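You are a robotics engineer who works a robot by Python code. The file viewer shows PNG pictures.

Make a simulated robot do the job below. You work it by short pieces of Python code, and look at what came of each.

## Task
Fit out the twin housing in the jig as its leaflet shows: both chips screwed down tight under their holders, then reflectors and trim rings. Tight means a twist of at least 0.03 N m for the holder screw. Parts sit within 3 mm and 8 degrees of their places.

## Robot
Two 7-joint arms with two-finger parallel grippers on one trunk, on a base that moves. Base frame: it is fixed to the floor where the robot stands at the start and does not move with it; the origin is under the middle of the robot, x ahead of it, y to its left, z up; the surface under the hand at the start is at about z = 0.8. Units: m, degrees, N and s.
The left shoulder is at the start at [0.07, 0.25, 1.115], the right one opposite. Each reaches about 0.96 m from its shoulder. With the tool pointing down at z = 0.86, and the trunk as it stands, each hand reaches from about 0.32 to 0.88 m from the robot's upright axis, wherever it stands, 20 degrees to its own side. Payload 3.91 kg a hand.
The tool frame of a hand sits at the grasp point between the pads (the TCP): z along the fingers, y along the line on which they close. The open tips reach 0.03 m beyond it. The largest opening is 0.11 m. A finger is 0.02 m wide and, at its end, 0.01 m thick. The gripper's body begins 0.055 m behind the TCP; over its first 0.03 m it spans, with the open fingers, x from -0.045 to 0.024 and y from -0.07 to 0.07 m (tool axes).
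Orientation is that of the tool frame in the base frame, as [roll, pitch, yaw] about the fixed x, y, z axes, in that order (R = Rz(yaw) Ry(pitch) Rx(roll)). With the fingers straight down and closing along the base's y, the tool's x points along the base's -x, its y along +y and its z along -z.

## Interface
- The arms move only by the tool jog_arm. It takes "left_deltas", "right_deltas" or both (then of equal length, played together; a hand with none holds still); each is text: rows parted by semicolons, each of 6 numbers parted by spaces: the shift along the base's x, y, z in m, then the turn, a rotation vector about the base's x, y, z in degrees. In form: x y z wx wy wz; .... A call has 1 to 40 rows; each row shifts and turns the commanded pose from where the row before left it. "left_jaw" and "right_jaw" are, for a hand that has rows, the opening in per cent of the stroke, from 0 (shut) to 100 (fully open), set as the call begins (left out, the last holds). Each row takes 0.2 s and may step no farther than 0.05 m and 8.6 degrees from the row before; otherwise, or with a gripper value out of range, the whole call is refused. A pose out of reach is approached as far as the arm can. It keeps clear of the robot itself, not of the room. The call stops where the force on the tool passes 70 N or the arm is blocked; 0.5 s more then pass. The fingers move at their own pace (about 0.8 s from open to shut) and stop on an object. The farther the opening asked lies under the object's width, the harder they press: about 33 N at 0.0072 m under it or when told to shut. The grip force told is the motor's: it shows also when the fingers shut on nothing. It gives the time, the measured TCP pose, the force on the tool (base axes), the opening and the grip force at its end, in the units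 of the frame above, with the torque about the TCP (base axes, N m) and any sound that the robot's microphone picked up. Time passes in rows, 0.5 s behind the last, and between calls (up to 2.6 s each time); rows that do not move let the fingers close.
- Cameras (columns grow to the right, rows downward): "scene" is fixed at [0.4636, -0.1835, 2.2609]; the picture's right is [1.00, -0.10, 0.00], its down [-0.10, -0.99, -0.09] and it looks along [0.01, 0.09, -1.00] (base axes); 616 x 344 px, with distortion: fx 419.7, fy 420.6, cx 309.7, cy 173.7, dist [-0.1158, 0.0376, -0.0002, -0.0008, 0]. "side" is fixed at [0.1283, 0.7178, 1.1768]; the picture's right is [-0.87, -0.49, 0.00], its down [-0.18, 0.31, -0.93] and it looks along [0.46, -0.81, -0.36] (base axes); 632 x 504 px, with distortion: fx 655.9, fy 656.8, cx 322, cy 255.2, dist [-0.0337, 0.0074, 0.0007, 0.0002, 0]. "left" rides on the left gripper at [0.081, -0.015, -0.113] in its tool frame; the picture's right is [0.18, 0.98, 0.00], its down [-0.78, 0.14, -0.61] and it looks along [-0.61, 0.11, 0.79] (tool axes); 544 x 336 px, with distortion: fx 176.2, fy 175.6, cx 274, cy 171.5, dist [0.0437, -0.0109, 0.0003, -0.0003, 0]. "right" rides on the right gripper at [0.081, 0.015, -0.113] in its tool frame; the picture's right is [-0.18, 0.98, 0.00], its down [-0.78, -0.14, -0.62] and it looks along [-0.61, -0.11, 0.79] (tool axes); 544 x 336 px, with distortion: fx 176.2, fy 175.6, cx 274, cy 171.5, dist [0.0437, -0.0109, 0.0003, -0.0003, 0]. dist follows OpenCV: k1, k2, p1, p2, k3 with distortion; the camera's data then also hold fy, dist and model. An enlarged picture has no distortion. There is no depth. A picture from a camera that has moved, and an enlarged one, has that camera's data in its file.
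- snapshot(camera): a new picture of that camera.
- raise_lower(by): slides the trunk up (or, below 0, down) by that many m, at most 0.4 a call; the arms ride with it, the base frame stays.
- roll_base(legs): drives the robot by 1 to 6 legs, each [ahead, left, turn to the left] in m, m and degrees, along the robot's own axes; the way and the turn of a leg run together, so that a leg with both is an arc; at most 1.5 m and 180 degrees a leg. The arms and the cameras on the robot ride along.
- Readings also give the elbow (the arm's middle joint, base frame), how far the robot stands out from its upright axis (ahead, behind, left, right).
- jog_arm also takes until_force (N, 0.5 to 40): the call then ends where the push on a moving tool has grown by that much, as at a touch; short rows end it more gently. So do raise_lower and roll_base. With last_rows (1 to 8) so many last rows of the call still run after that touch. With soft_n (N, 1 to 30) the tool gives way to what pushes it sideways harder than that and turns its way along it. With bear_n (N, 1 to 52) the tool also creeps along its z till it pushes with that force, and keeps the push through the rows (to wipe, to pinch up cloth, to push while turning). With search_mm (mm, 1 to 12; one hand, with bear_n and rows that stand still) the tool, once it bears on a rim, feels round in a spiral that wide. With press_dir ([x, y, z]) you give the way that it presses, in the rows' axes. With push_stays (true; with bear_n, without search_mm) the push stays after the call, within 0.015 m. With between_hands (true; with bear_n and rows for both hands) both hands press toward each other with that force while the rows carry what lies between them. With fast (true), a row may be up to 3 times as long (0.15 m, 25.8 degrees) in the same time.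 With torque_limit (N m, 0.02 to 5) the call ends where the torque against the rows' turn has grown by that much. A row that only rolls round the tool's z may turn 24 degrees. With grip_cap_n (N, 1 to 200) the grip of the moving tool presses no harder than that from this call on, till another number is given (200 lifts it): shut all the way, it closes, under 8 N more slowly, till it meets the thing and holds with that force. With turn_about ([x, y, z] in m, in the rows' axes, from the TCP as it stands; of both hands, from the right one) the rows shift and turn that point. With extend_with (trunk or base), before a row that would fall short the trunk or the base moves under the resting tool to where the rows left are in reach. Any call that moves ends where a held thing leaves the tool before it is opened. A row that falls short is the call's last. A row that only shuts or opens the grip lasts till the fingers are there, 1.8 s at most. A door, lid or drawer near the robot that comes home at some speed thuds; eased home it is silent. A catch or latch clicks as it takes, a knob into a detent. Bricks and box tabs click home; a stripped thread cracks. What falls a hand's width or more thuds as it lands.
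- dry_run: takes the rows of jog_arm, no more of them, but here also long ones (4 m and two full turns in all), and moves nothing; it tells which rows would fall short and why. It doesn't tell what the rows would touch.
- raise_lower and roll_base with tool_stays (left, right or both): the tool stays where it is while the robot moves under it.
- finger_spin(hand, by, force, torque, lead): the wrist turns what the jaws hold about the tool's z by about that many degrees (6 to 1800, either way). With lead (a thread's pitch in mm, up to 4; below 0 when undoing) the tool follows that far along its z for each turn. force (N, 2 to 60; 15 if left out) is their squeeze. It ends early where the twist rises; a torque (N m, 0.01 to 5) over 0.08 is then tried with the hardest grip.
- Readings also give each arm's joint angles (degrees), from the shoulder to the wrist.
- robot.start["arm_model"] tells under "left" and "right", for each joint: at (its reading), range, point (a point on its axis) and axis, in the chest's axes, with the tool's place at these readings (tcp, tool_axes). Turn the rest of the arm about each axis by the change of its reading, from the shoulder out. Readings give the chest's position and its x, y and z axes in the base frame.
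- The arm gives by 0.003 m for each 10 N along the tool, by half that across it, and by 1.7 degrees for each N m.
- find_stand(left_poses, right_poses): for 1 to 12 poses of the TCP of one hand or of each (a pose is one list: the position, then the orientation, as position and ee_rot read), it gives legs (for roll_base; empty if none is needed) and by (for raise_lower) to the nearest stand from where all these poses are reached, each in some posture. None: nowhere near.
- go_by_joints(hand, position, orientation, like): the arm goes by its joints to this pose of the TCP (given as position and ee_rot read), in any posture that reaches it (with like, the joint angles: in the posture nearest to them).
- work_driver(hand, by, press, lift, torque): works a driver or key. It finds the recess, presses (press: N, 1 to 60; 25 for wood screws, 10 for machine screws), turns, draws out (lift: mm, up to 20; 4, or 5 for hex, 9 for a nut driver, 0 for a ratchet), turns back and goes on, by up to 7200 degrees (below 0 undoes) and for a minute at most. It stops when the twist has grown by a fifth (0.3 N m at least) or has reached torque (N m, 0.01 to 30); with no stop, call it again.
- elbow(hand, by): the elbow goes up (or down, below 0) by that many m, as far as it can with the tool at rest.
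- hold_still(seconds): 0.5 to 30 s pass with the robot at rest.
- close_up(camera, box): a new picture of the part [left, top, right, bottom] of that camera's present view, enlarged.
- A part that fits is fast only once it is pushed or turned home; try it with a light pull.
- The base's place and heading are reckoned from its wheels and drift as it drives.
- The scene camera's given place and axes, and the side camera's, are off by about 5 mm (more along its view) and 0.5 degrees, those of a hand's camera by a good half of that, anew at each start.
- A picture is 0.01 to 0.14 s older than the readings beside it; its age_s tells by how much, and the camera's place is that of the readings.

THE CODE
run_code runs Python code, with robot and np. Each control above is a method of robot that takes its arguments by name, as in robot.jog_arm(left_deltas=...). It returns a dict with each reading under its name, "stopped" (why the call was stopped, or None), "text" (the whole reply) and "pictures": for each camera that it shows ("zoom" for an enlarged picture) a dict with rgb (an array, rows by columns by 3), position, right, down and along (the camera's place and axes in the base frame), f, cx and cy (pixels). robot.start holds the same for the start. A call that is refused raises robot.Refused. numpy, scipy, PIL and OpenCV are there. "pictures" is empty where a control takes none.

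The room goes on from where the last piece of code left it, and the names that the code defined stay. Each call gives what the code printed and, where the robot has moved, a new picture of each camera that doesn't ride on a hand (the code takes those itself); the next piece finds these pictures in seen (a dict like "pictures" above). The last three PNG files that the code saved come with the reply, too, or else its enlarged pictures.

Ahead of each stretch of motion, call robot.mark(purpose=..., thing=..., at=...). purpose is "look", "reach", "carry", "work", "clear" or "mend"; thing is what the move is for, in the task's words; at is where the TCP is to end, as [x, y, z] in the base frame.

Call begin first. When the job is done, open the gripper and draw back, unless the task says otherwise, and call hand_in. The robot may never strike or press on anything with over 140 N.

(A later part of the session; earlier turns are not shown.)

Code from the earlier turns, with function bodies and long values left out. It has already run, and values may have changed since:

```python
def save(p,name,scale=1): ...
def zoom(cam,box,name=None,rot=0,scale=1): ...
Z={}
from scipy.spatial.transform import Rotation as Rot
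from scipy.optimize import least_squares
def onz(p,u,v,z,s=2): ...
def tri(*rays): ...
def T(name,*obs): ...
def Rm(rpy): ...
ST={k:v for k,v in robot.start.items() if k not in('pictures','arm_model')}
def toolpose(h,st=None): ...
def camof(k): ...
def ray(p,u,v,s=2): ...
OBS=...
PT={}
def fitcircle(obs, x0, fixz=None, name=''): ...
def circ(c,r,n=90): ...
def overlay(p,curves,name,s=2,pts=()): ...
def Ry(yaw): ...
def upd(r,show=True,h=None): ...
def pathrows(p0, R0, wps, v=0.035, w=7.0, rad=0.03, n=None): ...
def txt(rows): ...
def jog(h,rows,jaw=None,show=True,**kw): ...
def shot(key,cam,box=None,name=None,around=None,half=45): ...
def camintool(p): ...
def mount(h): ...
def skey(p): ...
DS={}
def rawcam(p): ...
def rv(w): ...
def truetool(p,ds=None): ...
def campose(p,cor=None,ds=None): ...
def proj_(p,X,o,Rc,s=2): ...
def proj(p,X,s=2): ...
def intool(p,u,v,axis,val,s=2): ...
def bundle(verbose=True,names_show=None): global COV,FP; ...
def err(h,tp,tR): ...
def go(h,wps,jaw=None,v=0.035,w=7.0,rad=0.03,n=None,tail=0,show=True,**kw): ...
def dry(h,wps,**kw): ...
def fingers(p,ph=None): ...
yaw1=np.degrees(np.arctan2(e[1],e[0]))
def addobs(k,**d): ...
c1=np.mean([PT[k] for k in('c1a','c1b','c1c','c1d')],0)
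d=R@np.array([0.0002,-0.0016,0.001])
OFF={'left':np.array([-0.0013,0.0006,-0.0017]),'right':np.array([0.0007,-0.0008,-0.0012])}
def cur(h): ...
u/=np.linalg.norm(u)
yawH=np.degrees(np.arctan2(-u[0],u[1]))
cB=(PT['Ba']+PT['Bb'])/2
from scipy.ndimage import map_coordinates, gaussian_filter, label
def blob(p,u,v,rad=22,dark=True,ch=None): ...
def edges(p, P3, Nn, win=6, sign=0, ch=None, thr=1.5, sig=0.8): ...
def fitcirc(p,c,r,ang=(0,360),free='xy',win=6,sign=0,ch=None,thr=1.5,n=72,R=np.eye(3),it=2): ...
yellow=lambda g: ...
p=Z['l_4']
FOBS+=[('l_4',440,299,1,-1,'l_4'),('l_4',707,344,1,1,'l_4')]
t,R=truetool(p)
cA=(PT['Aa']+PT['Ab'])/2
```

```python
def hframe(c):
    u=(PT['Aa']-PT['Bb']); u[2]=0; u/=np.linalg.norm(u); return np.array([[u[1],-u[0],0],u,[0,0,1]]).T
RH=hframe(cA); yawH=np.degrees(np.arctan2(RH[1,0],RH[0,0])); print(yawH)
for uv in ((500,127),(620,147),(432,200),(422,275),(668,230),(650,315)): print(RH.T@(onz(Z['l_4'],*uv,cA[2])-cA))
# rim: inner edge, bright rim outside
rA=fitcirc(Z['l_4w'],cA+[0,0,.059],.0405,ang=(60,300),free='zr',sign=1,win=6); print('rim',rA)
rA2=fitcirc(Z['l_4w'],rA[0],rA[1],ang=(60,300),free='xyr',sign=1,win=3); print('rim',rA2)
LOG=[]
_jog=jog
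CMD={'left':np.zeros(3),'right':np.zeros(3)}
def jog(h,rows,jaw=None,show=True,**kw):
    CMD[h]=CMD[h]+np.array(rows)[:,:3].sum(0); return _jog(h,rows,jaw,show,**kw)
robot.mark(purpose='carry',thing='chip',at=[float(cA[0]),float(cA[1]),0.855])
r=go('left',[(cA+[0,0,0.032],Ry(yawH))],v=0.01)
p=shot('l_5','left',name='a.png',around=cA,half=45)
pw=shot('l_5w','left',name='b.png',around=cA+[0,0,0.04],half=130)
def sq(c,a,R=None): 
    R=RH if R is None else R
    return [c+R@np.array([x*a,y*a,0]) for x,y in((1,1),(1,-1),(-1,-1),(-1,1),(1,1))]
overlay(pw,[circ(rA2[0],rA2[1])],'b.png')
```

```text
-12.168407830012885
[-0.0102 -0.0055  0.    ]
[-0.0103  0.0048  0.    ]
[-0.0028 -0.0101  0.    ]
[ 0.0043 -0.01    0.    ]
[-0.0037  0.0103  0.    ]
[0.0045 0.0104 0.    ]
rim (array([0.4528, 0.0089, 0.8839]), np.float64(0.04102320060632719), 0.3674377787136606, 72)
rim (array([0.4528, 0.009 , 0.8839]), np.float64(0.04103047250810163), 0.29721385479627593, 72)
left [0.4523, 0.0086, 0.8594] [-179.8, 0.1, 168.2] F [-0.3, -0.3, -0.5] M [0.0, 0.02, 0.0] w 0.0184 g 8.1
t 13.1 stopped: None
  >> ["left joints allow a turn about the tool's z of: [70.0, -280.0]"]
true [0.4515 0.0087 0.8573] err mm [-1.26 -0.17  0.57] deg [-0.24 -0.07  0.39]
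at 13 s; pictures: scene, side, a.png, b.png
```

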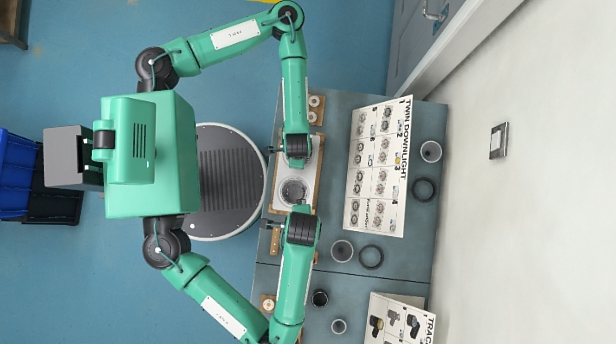

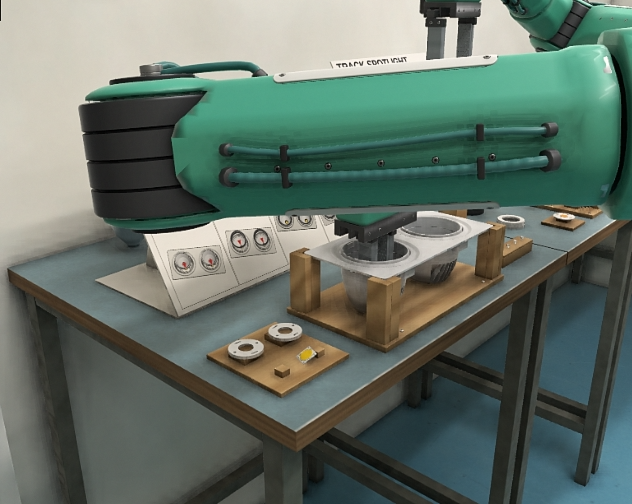

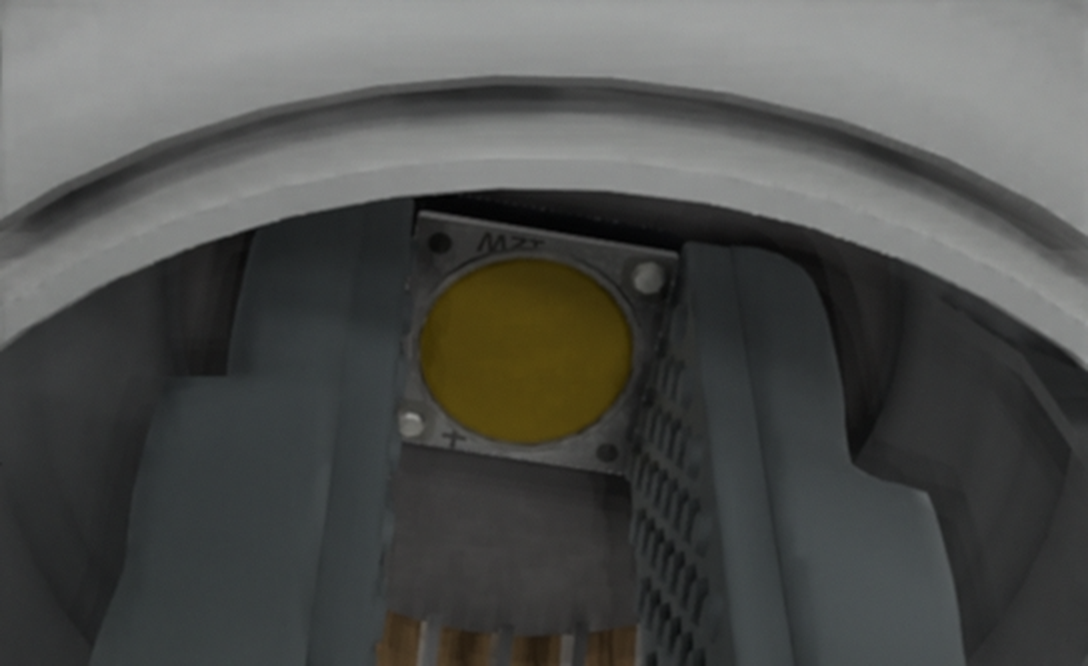

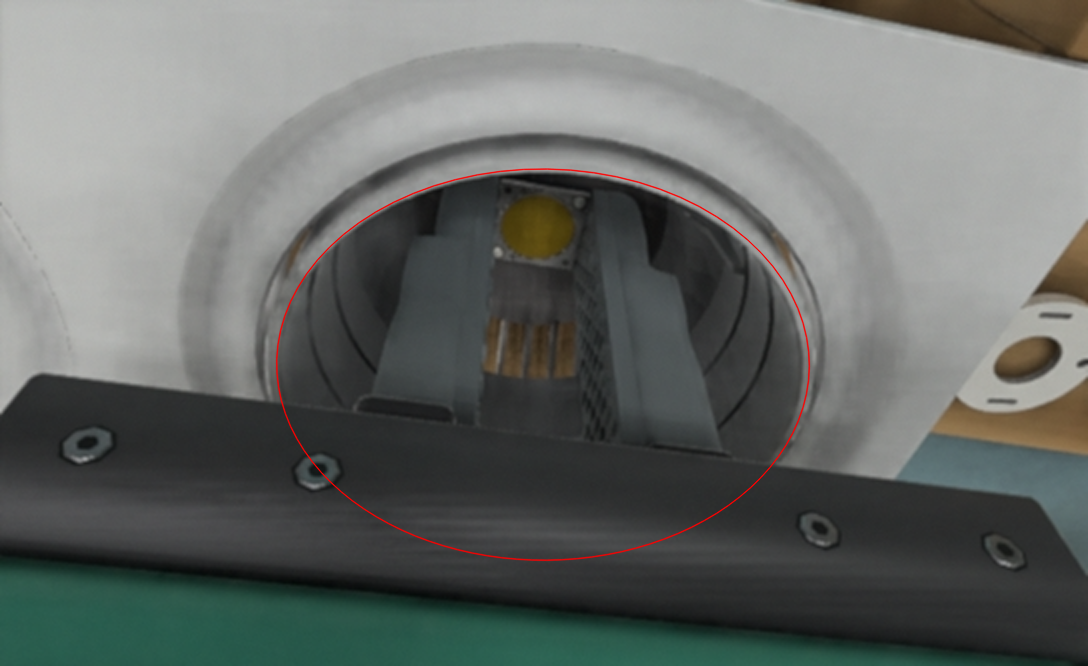

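```python
RIM=0.04103; RIMZ=0.8839
def locate_rim(pw,c,ang=(75,285),show=True):
    cc=np.array([c[0],c[1],RIMZ]); f=fitcirc(pw,cc,RIM,ang=ang,free='xyz',sign=1,win=6,it=3)
    d=cc-f[0]; k=pw['_k']; DS[k]=DS.get(k,np.zeros(6))+np.concatenate([d,[0,0,0]])
    if show: print('rim shift',np.round(d*1000,2),f[2:])
    return truetool(pw)
t,R=locate_rim(Z['l_5w'],rA2[0]); print(t,'tip',t+R@[0,0,.03],'chip-cA',RH.T@(t+R@[-0.0001,0.0001,0.028]-cA)*1000)
p=Z['l_5']
im=p['rgb'].astype(float); p2=dict(p); p2['rgb']=np.clip(im*2.5,0,255).astype(np.uint8)
overlay(p2,[sq(cA,0.01025),circ(cA,.028)],'a.png')
print('pad edge',RH.T@(onz(p,560,211,cA[2])-cA),RH.T@(onz(p,640,224,cA[2])-cA))
# vent ribs at floor edge in the previous and this picture
for uv in ((428,622),(504,632),(574,632)): print(RH.T@(onz(p,*uv,cA[2])-cA))
for uv in ((452,560),(517,570),(580,575)): print(RH.T@(onz(Z['l_4'],*uv,cA[2])-cA))
```

```text
rim shift [-0.94  0.46  0.96] (0.20781381190387965, 66)
[0.4514 0.0084 0.8578] tip [0.4515 0.0083 0.8278] chip-cA [-1.0889 -0.7384  4.9989]
pad edge [-0.0101 -0.      0.    ] [-0.0102  0.006   0.    ]
[ 0.0297 -0.0035  0.    ]
[0.0295 0.003  0.    ]
[0.0283 0.0089 0.    ]
[ 0.0333 -0.003   0.    ]
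[0.0334 0.0034 0.    ]
[0.0329 0.0094 0.    ]
at 13 s; pictures: a.png
```

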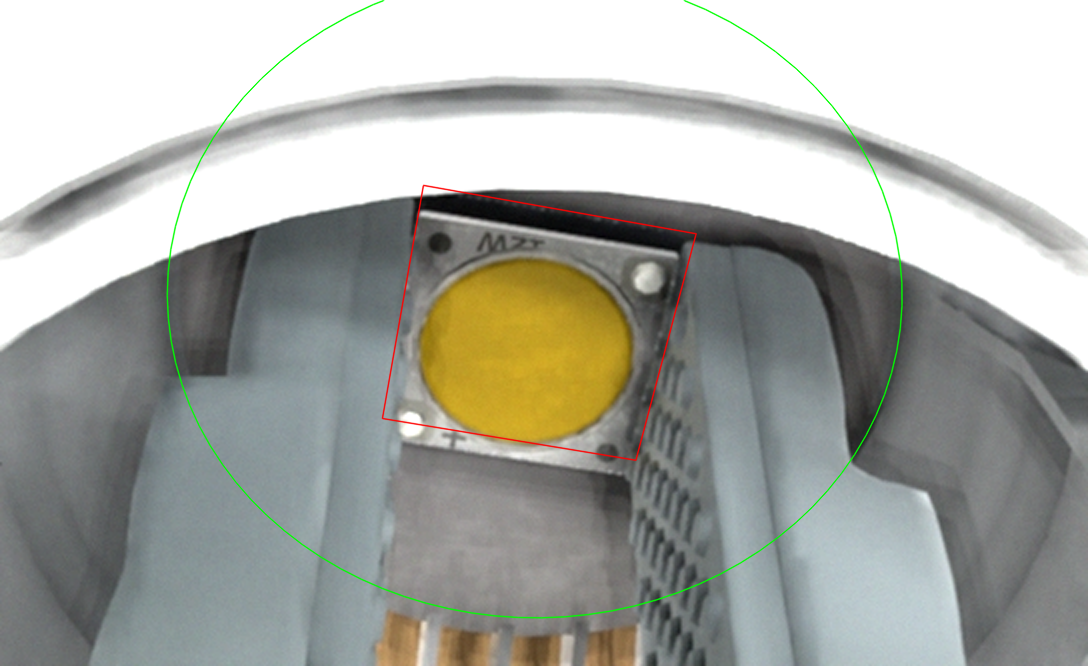

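```python
k0=Z['l_5w']['_k']
pw=shot('l_5x','left',around=cA+[0,0,0.04],half=130); rawcam(pw); print(pw['_k']==k0,pw['position'],Z['l_5w']['position'],pw['age_s'])
t,R=locate_rim(pw,rA2[0]); print(t)
save(pw,'a.png')
```

```text
True [0.3699 0.0105 0.9697] [0.3699 0.0105 0.9697] 0.105
rim shift [ 0.01 -0.02 -0.01] (0.23333374492636563, 66)
[0.4514 0.0084 0.8578]
at 13 s; pictures: a.png
```

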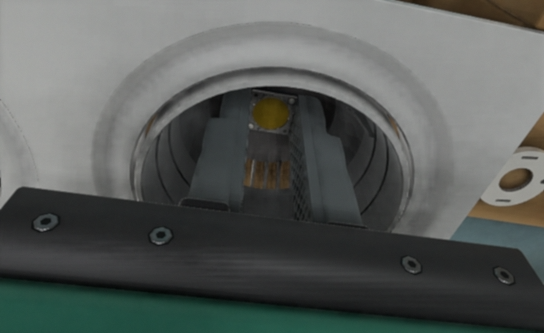

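```python
def nudge(h,d,rot=(0,0,0),n=2,**kw):
    rows=np.tile(np.concatenate([d,rot])/n,(n,1)); return jog(h,rows,**kw)
def chipoff(c,key,q=(-0.0001,0.0001,0.028)):
    pw=shot(key,'left',around=c+[0,0,0.04],half=130); t,R=locate_rim(pw,c)
    o=RH.T@(t+R@np.array(q)-c); yaw=np.degrees(np.arctan2(-R[0,1],R[1,1]))
    print('tool',t,'part-seat mm',np.round(o*1000,2),'yaw-yawH',round(yaw-yawH,2)); return o
d=RH@np.array([0.0011,0.0007,-0.002]); print(d)
nudge('left',d,(0,0,-0.25))
o=chipoff(rA2[0]*[1,1,0]+[0,0,cA[2]],'l_6w')
save(Z['l_6w'],'a.png')
```

```text
[ 0.0012  0.0005 -0.002 ]
left [0.4531, 0.0093, 0.8566] [-179.8, 0.0, 167.7] F [-0.1, 0.1, 0.4] M [-0.03, -0.01, 0.01] w 0.0184 g 8.9
t 13.9 stopped: None
  >> ["left joints allow a turn about the tool's z of: [70.0, -280.0]"]
rim shift [-0.6  -0.61 -1.46] (0.26093834104936775, 65)
tool [0.4526 0.0085 0.8553] part-seat mm [-0.   -0.55  2.52] yaw-yawH -0.05
at 14 s; pictures: scene, side, a.png
```

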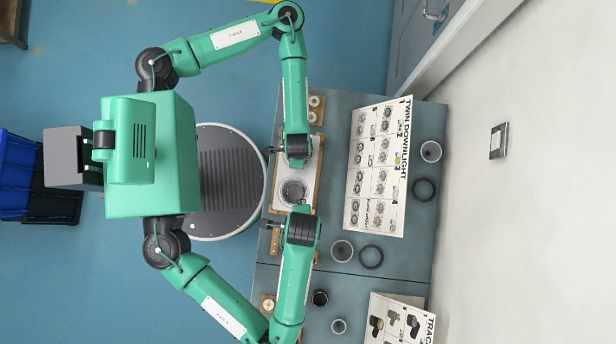

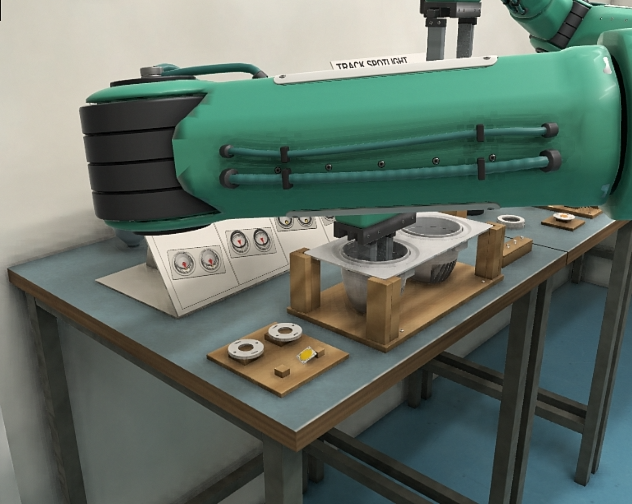

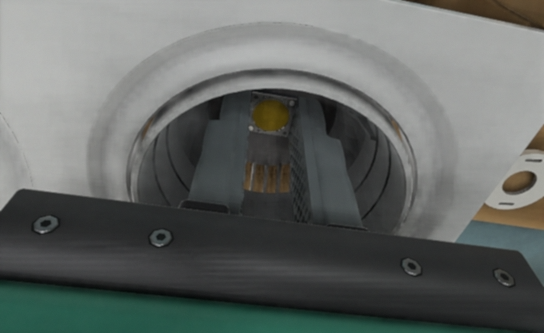

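```python
cA[:2]=rA2[0][:2]*0.5+cA[:2]*0.5
nudge('left',RH@np.array([0,0.0005,-0.0006]),n=2,until_force=2)
o=chipoff(cA,'l_7w')
p=shot('l_7','left',around=cA,half=45); p2=dict(p); p2['rgb']=np.clip(p['rgb']*2.5,0,255).astype(np.uint8)
overlay(p2,[sq(cA,0.01025),sq(cA+[0,0,.002],0.0095)],'a.png')
```

```text
left [0.4545, 0.0096, 0.8571] [-179.8, 0.0, 167.7] F [-1.1, -0.8, 0.1] M [-0.02, 0.02, -0.02] w 0.0184 g 8.6
t 14.8 stopped: stopped in row 2 (left hand): the force on the tool changed by as much as was asked; the commanded pose now lies on the row's line, as far along as the tool got
  >> ["left joints allow a turn about the tool's z of: [70.0, -280.0]", "stopped in row 2 (left hand): the force on the tool changed by as much as was asked; the commanded pose now lies on the row's line, as far along as the tool got"]
rim shift [-0.3   0.53 -0.5 ] (0.2409286879562594, 65)
tool [0.4527 0.0093 0.8554] part-seat mm [-0.06  0.41  2.59] yaw-yawH -0.07
at 15 s; pictures: scene, side, a.png
```

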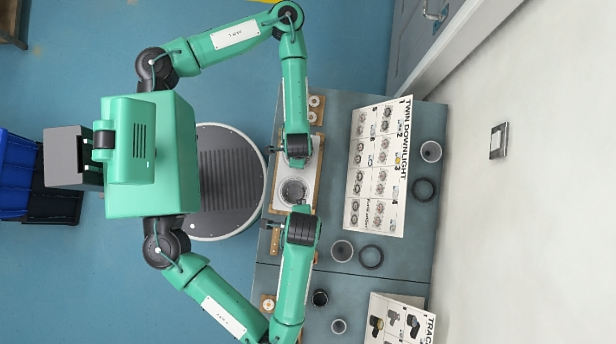

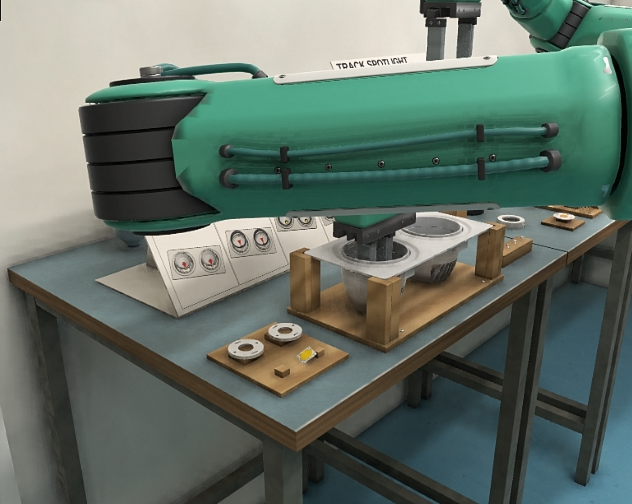

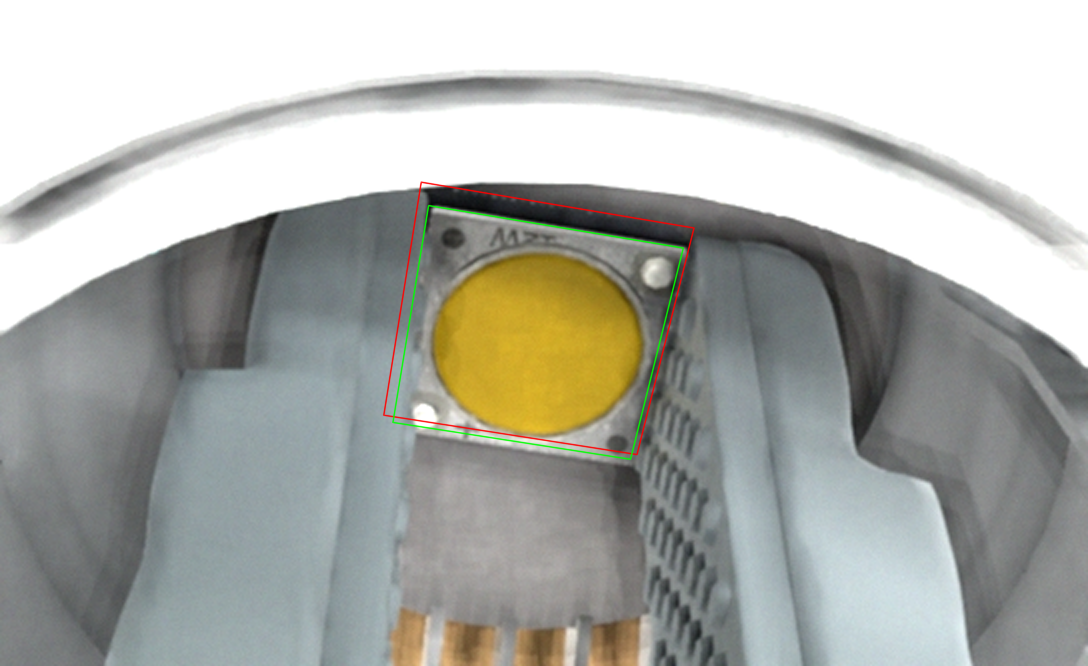

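```python
robot.mark(purpose='clear',thing='chip',at=[float(cA[0]),float(cA[1]),0.895])
rows=[[0,0,0,0,0,0]]*3+[[0,0,z,0,0,0] for z in(0.003,0.009,0.013,0.01,0.005)]
jog('left',rows,jaw=0.028)
p=shot('l_8','left',around=cA,half=45)
pw=shot('l_8w','left',around=cA+[0,0,0.04],half=100); locate_rim(pw,cA,ang=(60,300))
def bright(p,g=2.0):
    p2=dict(p); p2['rgb']=np.clip(p['rgb']*g,0,255).astype(np.uint8); return p2
overlay(bright(p),[sq(cA,0.01025),sq(cA+[0,0,.0015],0.0095)],'a.png',pts=[PT['Aa'],PT['Ab']])
f=fitcirc(p,cA+[0,0,.002],.0078,free='xyr',ch=yellow,sign=-1); print(f,RH.T@(f[0]-cA)*1000)
```

```text
left [0.4532, 0.0085, 0.8971] [-179.8, 0.0, 167.7] F [0.2, 0.9, -0.3] M [-0.04, 0.01, 0.03] w 0.0284 g 0.0
t 17.1 stopped: None
  >> ["left joints allow a turn about the tool's z of: [70.0, -270.0]"]
rim shift [-0.74 -1.34  0.71] (0.24171675189667763, 68)
(array([0.4523, 0.0091, 0.8268]), np.float64(0.007764510166702125), 0.15747113095958815, 72) [-0.5105  0.0832  2.    ]
at 17 s; pictures: scene, side, a.png
```

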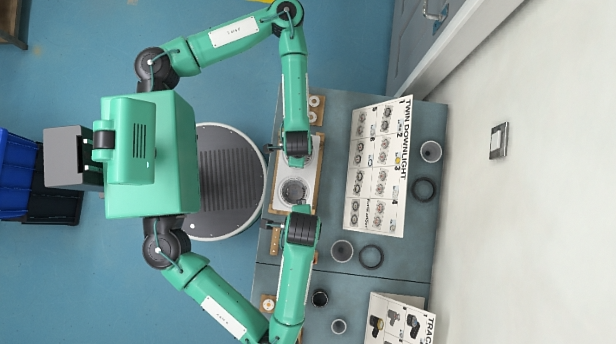

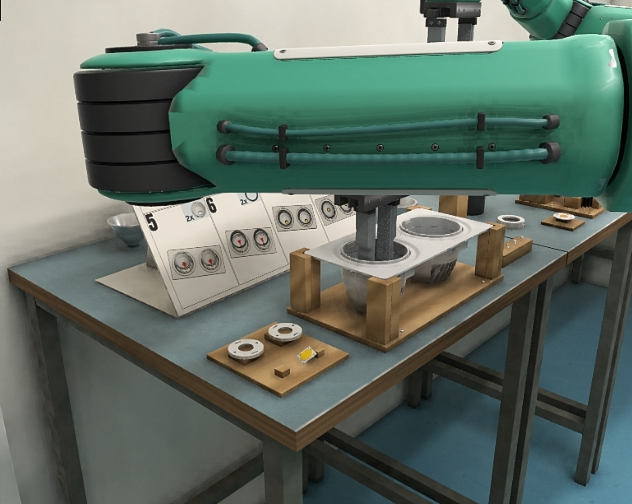

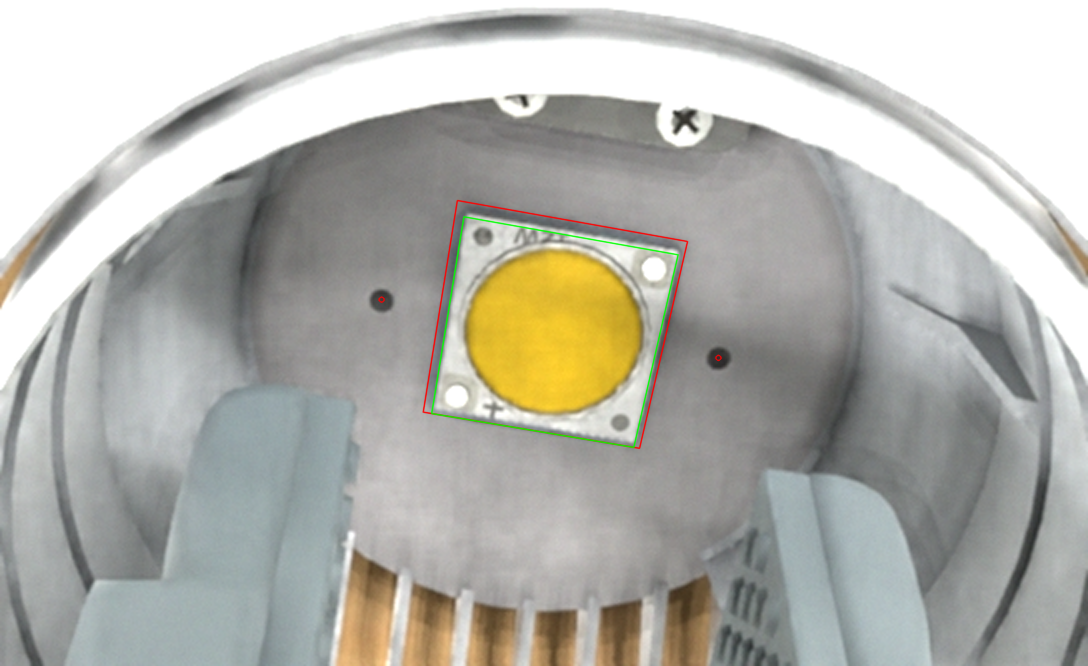

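```python
def chipframe():
    A,B,C,D=[PT[k] for k in('c2a','c2b','c2c','c2d')]
    x=(C+D-A-B); x/=np.linalg.norm(x); y=(A-B+D-C); y-=x*(x@y); y/=np.linalg.norm(y)
    return (A+B+C+D)/4,np.array([x,y,np.cross(x,y)]).T
c2,R2=chipframe(); print(c2,R2,Rot.from_matrix(R2).as_euler('xyz',degrees=True))
QG=np.array([-0.004,0,0.0282])   # chip top centre in the tool frame
g2=c2-R2@QG
t,R=cur('left')
wps=[([t[0],t[1],0.945],Ry(yawH)),(g2-0.11*R2[:,2],R2),(g2-0.007*R2[:,2],R2)]
dry('left',wps,v=0.03)
robot.mark(purpose='reach',thing='chip',at=[float(x) for x in g2])
r=go('left',wps,v=0.03,rad=0.04)
p=shot('l_9','left',name='a.png',around=c2,half=45)
s=shot('s_9','side',[255,320,360,400],'b.png')
chip=[PT[k] for k in('c2a','c2b','c2c','c2d','c2a')]
overlay(p,fingers(p)+[chip],'a.png'); overlay(s,fingers(s,p)+[chip],'b.png')
```

```text
[0.4598 0.1682 0.8094] [[-0.477  -0.8455 -0.2399]
 [-0.753   0.5339 -0.3846]
 [ 0.4533 -0.0028 -0.8914]] [-179.8185  -26.9526 -122.3531]
every row is in reach
left [0.4683, 0.1801, 0.8442] [179.8, -26.8, -122.0] F [-0.4, 0.2, -0.1] M [0.02, 0.01, 0.01] w 0.0284 g 0.0
t 21.8 stopped: None
  >> ["left joints allow a turn about the tool's z of: [100.0, -240.0]"]
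true [0.4669 0.1802 0.8425] err mm [ 0.55  1.47 -0.11] deg [0.34 0.2  0.16]
at 22 s; pictures: scene, side, a.png, b.png
```

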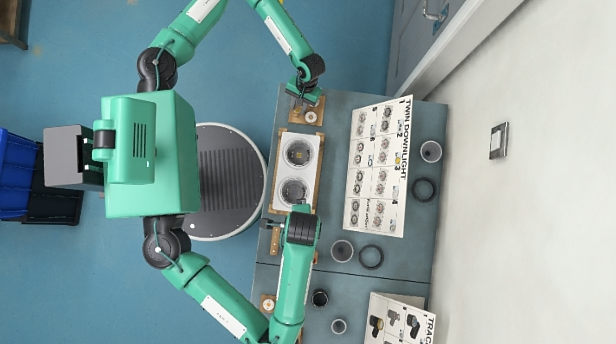

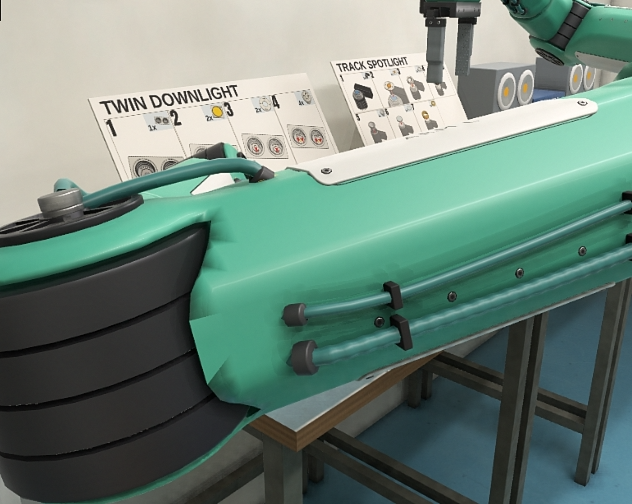

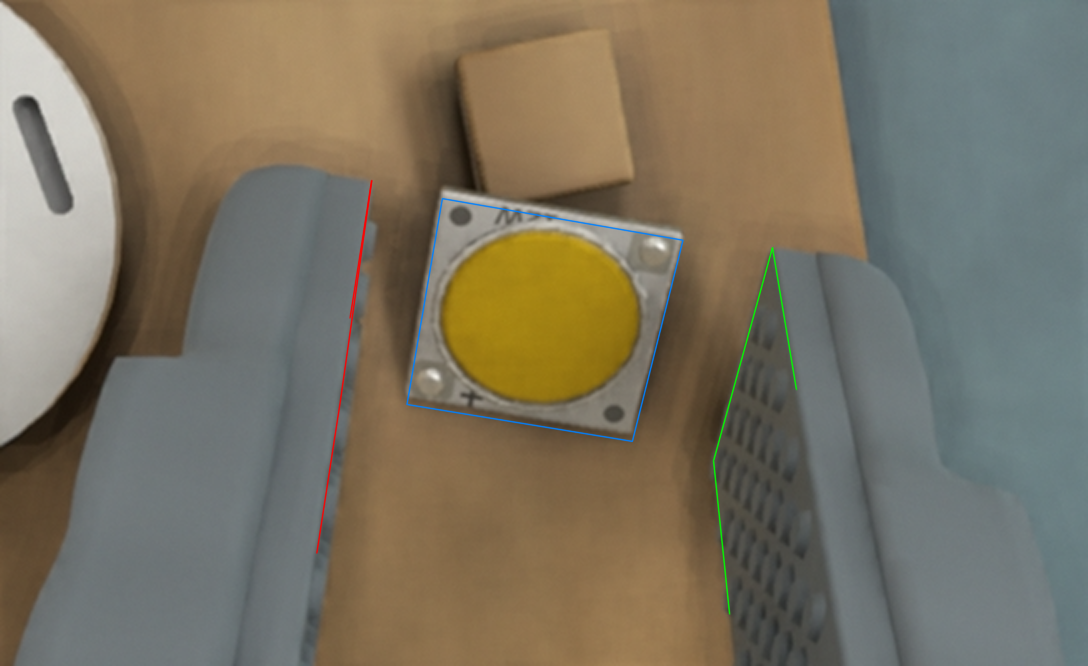

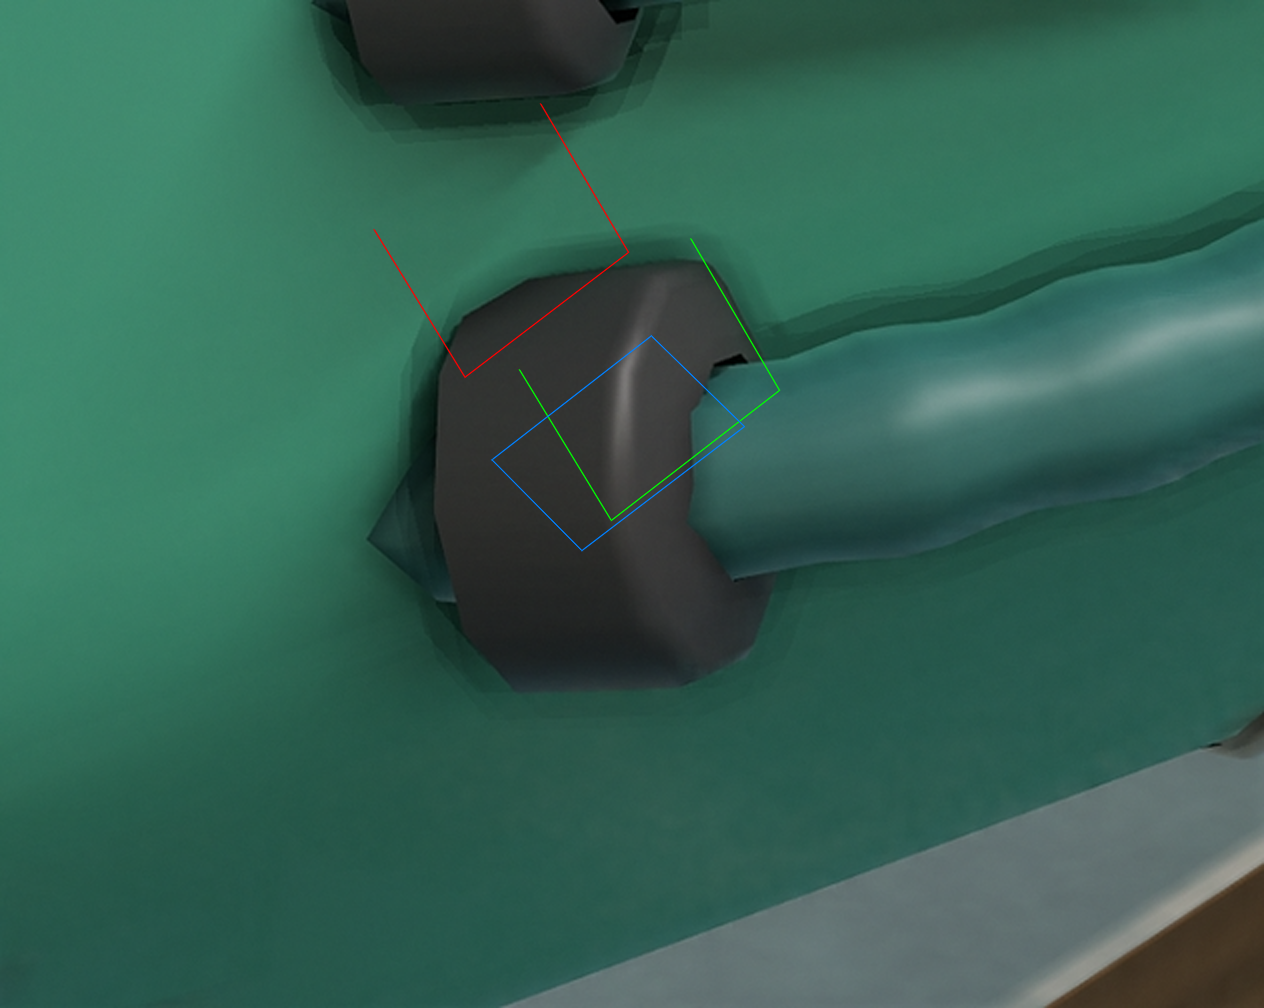

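```python
pw=shot('l_9w','left',name='a.png',around=c2+[0.0,-0.025,0],half=120)
for n in OBS:
    uv=proj(pw,PT[n])
    if 0<uv[0]<1088 and 0<uv[1]<666: print(n,uv)
```

```text
tray2 [677.5252 215.4904]
tray3 [ 95.7574 320.6092]
H1b [360.1059 616.2624]
H2a [349.1219 480.4998]
H2b [289.2525 325.5081]
c1a [684.1593 662.9879]
c1c [587.8395 591.9113]
c1d [675.1945 580.0621]
c2a [620.7278 485.7777]
c2b [535.0345 471.7534]
c2c [548.5004 393.4738]
c2d [639.98   409.2951]
at 22 s; pictures: a.png
```

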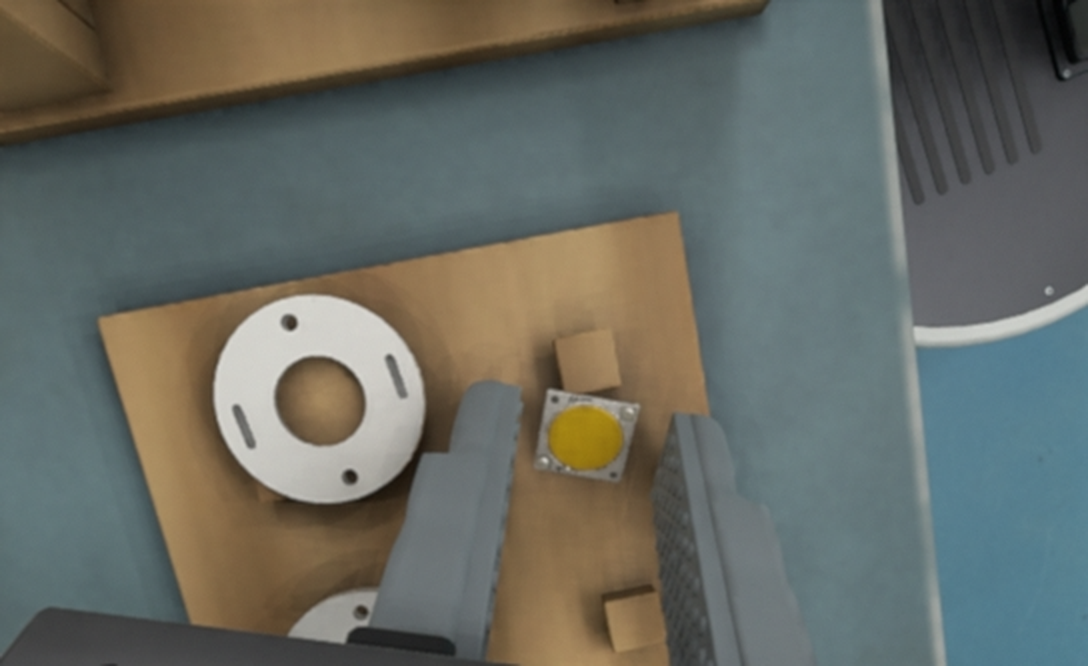

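```python
addobs('l_9w',tray2=(678,211.5),tray3=(98,317),H1b=(360.5,612),H2a=(349.5,477),H2b=(289.3,322))
addobs('l_9',c2a=(632,437),c2b=(407,398),c2c=(442,191),c2d=(682,235))
bundle(names_show=['c2a','c2b','c2c','c2d','tray2','H2a','H2b','H1a','H1b','Aa','Ab','Ba','Bb'])
c2,R2=chipframe(); t,R=truetool(Z['l_9']); print('chip in tool',R.T@(c2-t),np.degrees(Rot.from_matrix(R.T@R2).as_rotvec()))
dd=R.T@(c2-t)-QG; print('move',dd, 'lowest finger corner',(t+R@(dd+[-0.01,0,0.03]))[2],PT['tray2'][2])
```

```text
rms 0.5820003669238905 FP [0.0097 0.0008 0.03  ]
scene [ 2.  -0.6  0.5] [-0.06  0.21 -0.45]
side [-1.4  0.9  0.2] [-0.07 -0.07 -0.09]
left [ 0.7 -0.9  3.2] [ 0.12 -0.05 -0.14]
right [-1.  -0.2 -5.2] [ 0.09 -0.07  0.15]
  l_4 [ 0.6 -0.4  0.2] [-0.02 -0.02 -0.01]  true-reading [-1.1 -0.9 -1.7] [ 0.02  0.02 -0.16]
  l_1y [-0.2  0.5 -0.2] [ 0.05 -0.09 -0.02]  true-reading [-1.6  0.3 -2.2] [0.12 0.01 0.  ]
  l_2 [ 0.5 -0.4 -0.1] [ 0.01  0.14 -0.02]  true-reading [-1.1  1.  -1.5] [ 0.07 -0.02 -0.09]
  l_3 [-0.2 -0.3 -0. ] [-0.    0.   -0.02]  true-reading [-0.8 -0.6 -3. ] [ 0.16  0.04 -0.05]
  l_f2 [0.3 0.3 0.3] [0.01 0.06 0.01]  true-reading [-1.4  0.9 -1.6] [-0.06 -0.13 -0.13]
  l_9 [0.1 0.4 0.3] [-0.01 -0.09  0.1 ]  true-reading [-1.4 -0.3 -1.5] [ 0.07 -0.1   0.06]
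  r_f1 [-0.7  0.2 -0.2] [ 0.05  0.   -0.05]  true-reading [ 0.7 -0.7 -1.2] [ 0.05  0.   -0.02]
  r_4 [-0.4 -0.3 -0.2] [-0.07  0.06  0.06]  true-reading [-0.8 -0.   0.7] [-0.08  0.11 -0.01]
big [(('c2a', 's_chip'), -3.3)]
tray2 [0.4241 0.1332 0.8035] [0.5 0.5 0.6]
H1a [0.5258 0.2116 0.8159] [0.5 0.5 0.6]
H1b [0.5166 0.182  0.8159] [0.5 0.4 0.6]
H2a [0.5063 0.1561 0.8159] [0.5 0.4 0.6]
H2b [0.5035 0.1253 0.8159] [0.5 0.4 0.6]
c2a [0.4564 0.1803 0.8051] [0.5 0.4 0.6]
c2b [0.4722 0.1702 0.805 ] [0.5 0.4 0.6]
c2c [0.4632 0.1559 0.8137] [0.5 0.4 0.6]
c2d [0.4474 0.1661 0.8135] [0.5 0.4 0.6]
Ba [ 0.4288 -0.1019  0.8247] [0.6 0.5 0.7]
Bb [ 0.4223 -0.1321  0.8247] [0.6 0.6 0.7]
Aa [0.456  0.0239 0.8247] [0.5 0.5 0.7]
Ab [ 0.4495 -0.0064  0.8247] [0.5 0.5 0.7]
chip in tool [-0.0028 -0.0003  0.0359] [0.0284 0.1666 0.2563]
move [ 0.0012 -0.0003  0.0077] lowest finger corner 0.8050030303567306 0.8035431529025095
at 22 s; pictures: none, as the robot has not moved
```

```python
d=R@np.array([0.0008,-0.0003,0.0077])
jog('left',[list(d*f)+[0,0,0] for f in(.35,.4,.25)])
def pnp(p,obs,show=True,sig=(0.001,0.003)):
    # obs: list of (X,u,v); fits this state's pose with priors
    rawcam(p); X=np.array([o[0] for o in obs]); uv=np.array([o[1:] for o in obs],float)
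    def res(d): return np.concatenate([((proj_(p,X,*campose(p,None,d))-uv)/0.8).ravel(),d[:3]/sig[0],d[3:]/sig[1]])
    s=least_squares(res,np.zeros(6),x_scale=1e-3); DS[p['_k']]=s.x
    if show: print('pnp',np.round(s.x[:3]*1000,2),np.round(np.degrees(s.x[3:]),2),'res',np.round(s.fun[:-6],1))
    return truetool(p)
pw=shot('l_10w','left',name='a.png',around=c2+[0.0,-0.025,0],half=120)
ob=[(PT[n],*blob(pw,*proj(pw,PT[n]),rad=18)) for n in('H2a','H2b')]
t,R=pnp(pw,ob)
f=fitcirc(pw,c2-R2[:,2]*0.0003,.0078,free='xy',ch=yellow,sign=-1,R=R2); print(f,c2)
ob.append((c2-R2[:,2]*0.0003,*proj(pw,f[0])))
t,R=pnp(pw,ob)
print('chip in tool',R.T@(c2-t))
p=shot('l_10','left',around=c2,half=45); overlay(p,fingers(p)+[chip],'b.png'); overlay(pw,[chip],'a.png',pts=[PT['tray2'],PT['tray3']])
```

```text
left [0.4662, 0.1754, 0.8367] [179.8, -26.8, -122.0] F [1.3, -1.0, -0.2] M [0.04, 0.01, -0.01] w 0.0284 g 0.0
t 22.7 stopped: None
  >> ["left joints allow a turn about the tool's z of: [100.0, -240.0]"]
pnp [ 0.59 -0.43  0.73] [-0.01 -0.02 -0.03] res [-0.2  0.5  0.1 -0.5]
(array([0.4602, 0.168 , 0.8096]), 0.0078, 0.8583855881360589, 72) [0.4598 0.1681 0.8093]
pnp [ 0.38 -0.36  1.43] [-0.01 -0.01 -0.03] res [-0.7  0.  -0.  -0.1  0.7  0.1]
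chip in tool [-0.0036  0.0004  0.0291]
at 23 s; pictures: scene, side, b.png, a.png
```

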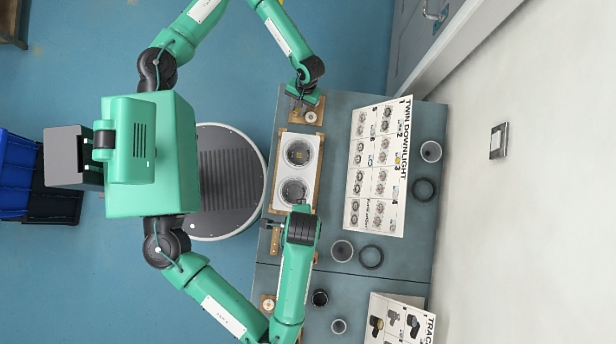

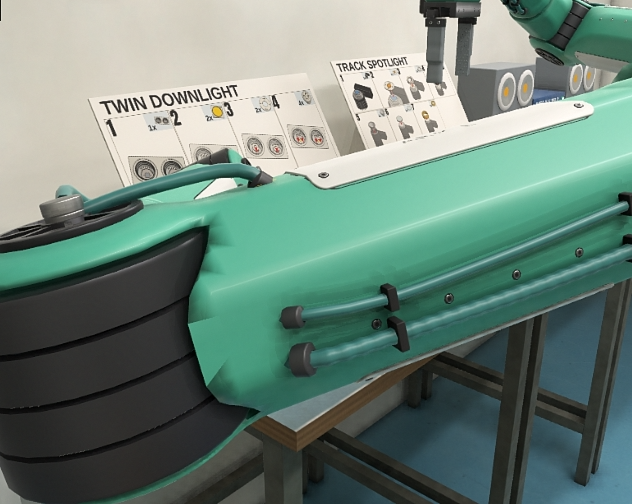

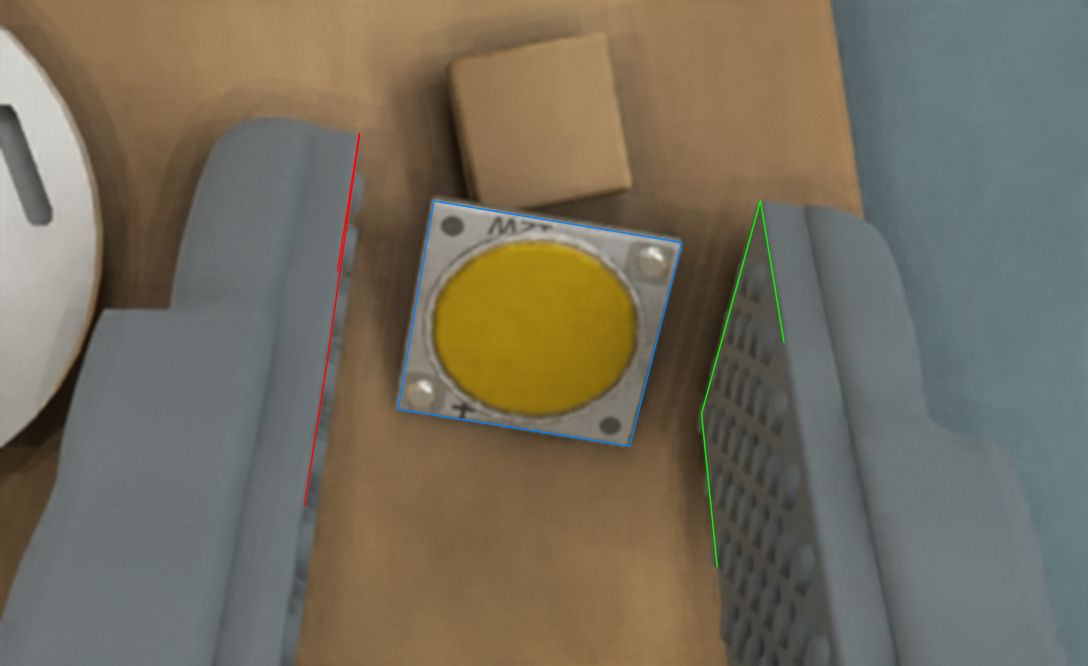

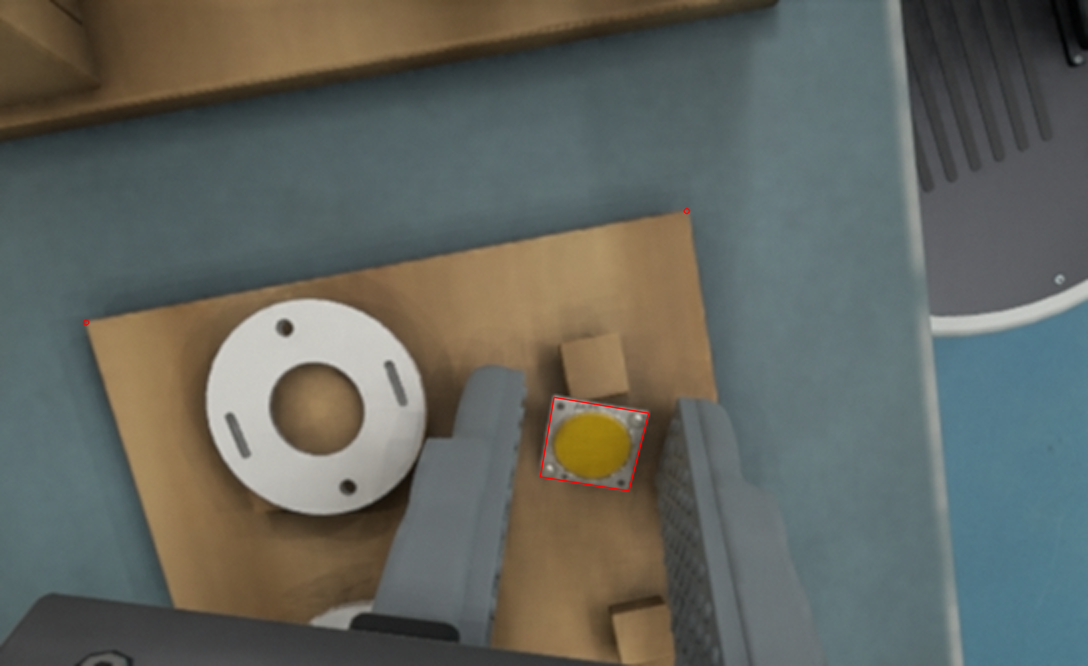

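```python
jog('left',[list(R@np.array([0.0002,0.0003,0.0008]))+[0,0,0]])
r=jog('left',np.zeros((4,6)),jaw=0,grip_cap_n=10)
p=shot('l_11','left',name='a.png',around=c2,half=45)
```

```text
left [0.4659, 0.1763, 0.8383] [179.8, -26.8, -122.0] F [0.0, 1.0, 0.5] M [0.0, 0.01, 0.0] w 0.0283 g 0.2
t 23.1 stopped: None
  >> ["left joints allow a turn about the tool's z of: [100.0, -240.0]"]
left [0.4654, 0.1761, 0.8383] [179.7, -27.1, -122.0] F [-0.6, -1.7, 2.6] M [-0.06, -0.04, 0.01] w 0.0185 g 9.3
t 24.8 stopped: None
  >> ["left joints allow a turn about the tool's z of: [100.0, -240.0]"]
at 25 s; pictures: scene, side, a.png
```

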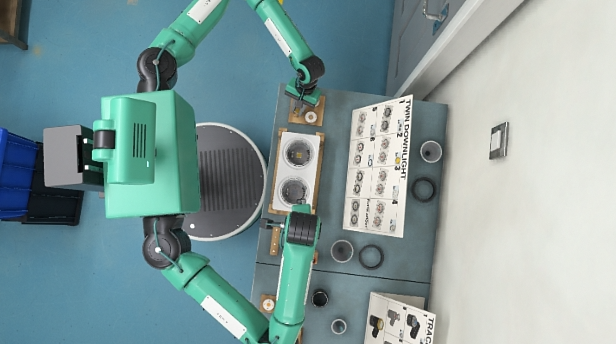

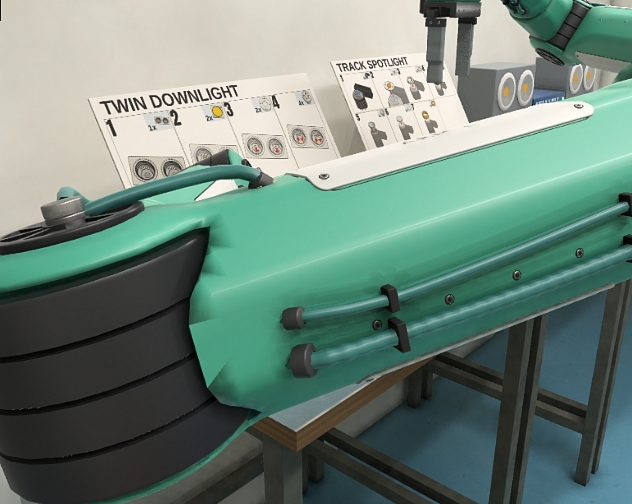

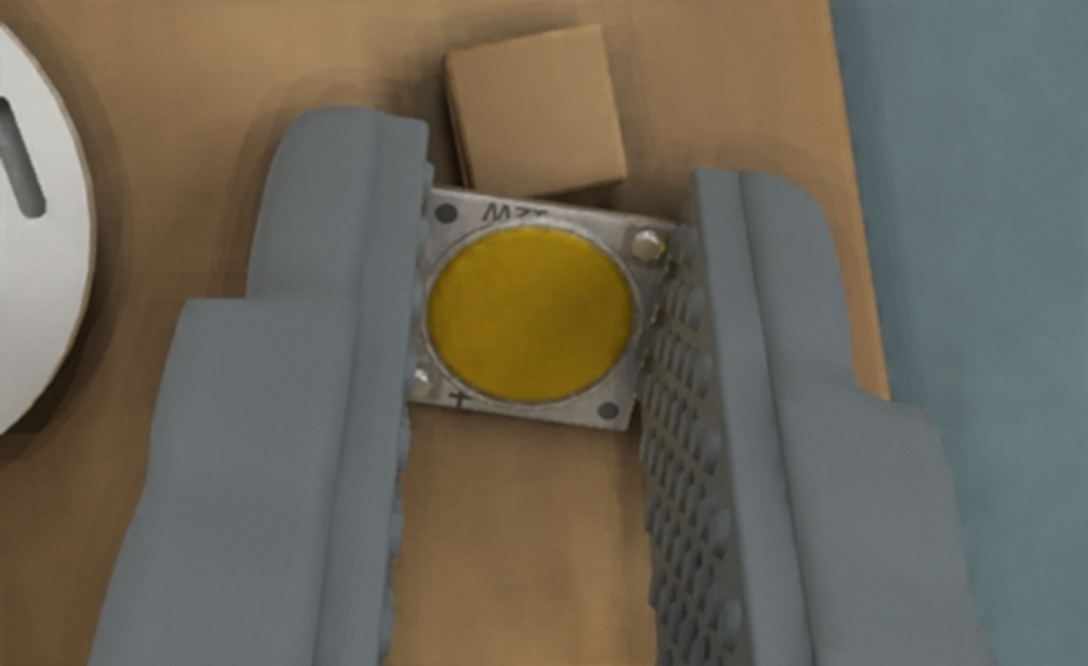

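```python
def go2(wl,wr,jl=None,jr=None,v=0.03,w=7,rad=0.035,delay=(0,0),**kw):
    a=pathrows(*cur('left'),wl,v,w,rad); b=pathrows(*cur('right'),wr,v,w,rad)
    a=np.vstack([np.zeros((delay[0],6)),a]); b=np.vstack([np.zeros((delay[1],6)),b]); n=max(len(a),len(b))
    a=np.vstack([a,np.zeros((n-len(a),6))]); b=np.vstack([b,np.zeros((n-len(b),6))])
    args=dict(left_deltas=txt(a),right_deltas=txt(b))
    d=robot.dry_run(**args); print(d['text'])
    if 'every row is in reach' not in d['text']: return None
    if jl is not None: args['left_jaw']=jl/.11*100
    if jr is not None: args['right_jaw']=jr/.11*100
    r=upd(robot.jog_arm(**args,**kw)); err('left',*wl[-1]); err('right',*wr[-1]); return r
cB=(PT['Ba']+PT['Bb'])/2; cB[2]=cA[2]
t,R=cur('left'); qx=-0.0036
tB=cB-Ry(yawH)@np.array([qx,0,0])
wl=[(t+[0,0,0.02],R),([t[0],t[1],0.945],Ry(35)),([tB[0],tB[1],0.945],Ry(yawH)),([tB[0],tB[1],0.885],Ry(yawH))]
wr=[([PT['s4'][0],PT['s4'][1]-0.02,1.02],Ry(yawH)),([PT['s4'][0],PT['s4'][1],0.93],Ry(yawH))]
robot.mark(purpose='carry',thing='chip',at=[float(tB[0]),float(tB[1]),0.855])
r=go2(wl,wr,jr=0.014,v=0.028)
p=shot('l_12','left',name='a.png',around=cB+[0,0,0.012],half=45)
pw=shot('l_12w','left',name='b.png',around=cB+[0,0,0.04],half=100)
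q=shot('r_12','right',name='c.png',around=PT['s3'],half=70)
```

```text
right hand would fall short: row 11 (row 11: joint 4 at its end (1 is at the shoulder); short by 0.019 m and 0.0 degrees; the last pose is in reach with the trunk moved by -0.05 m; with extend_with the robot looks for a place from which the rows are in reach)
at 25 s; pictures: scene, side, a.png, b.png, c.png
```

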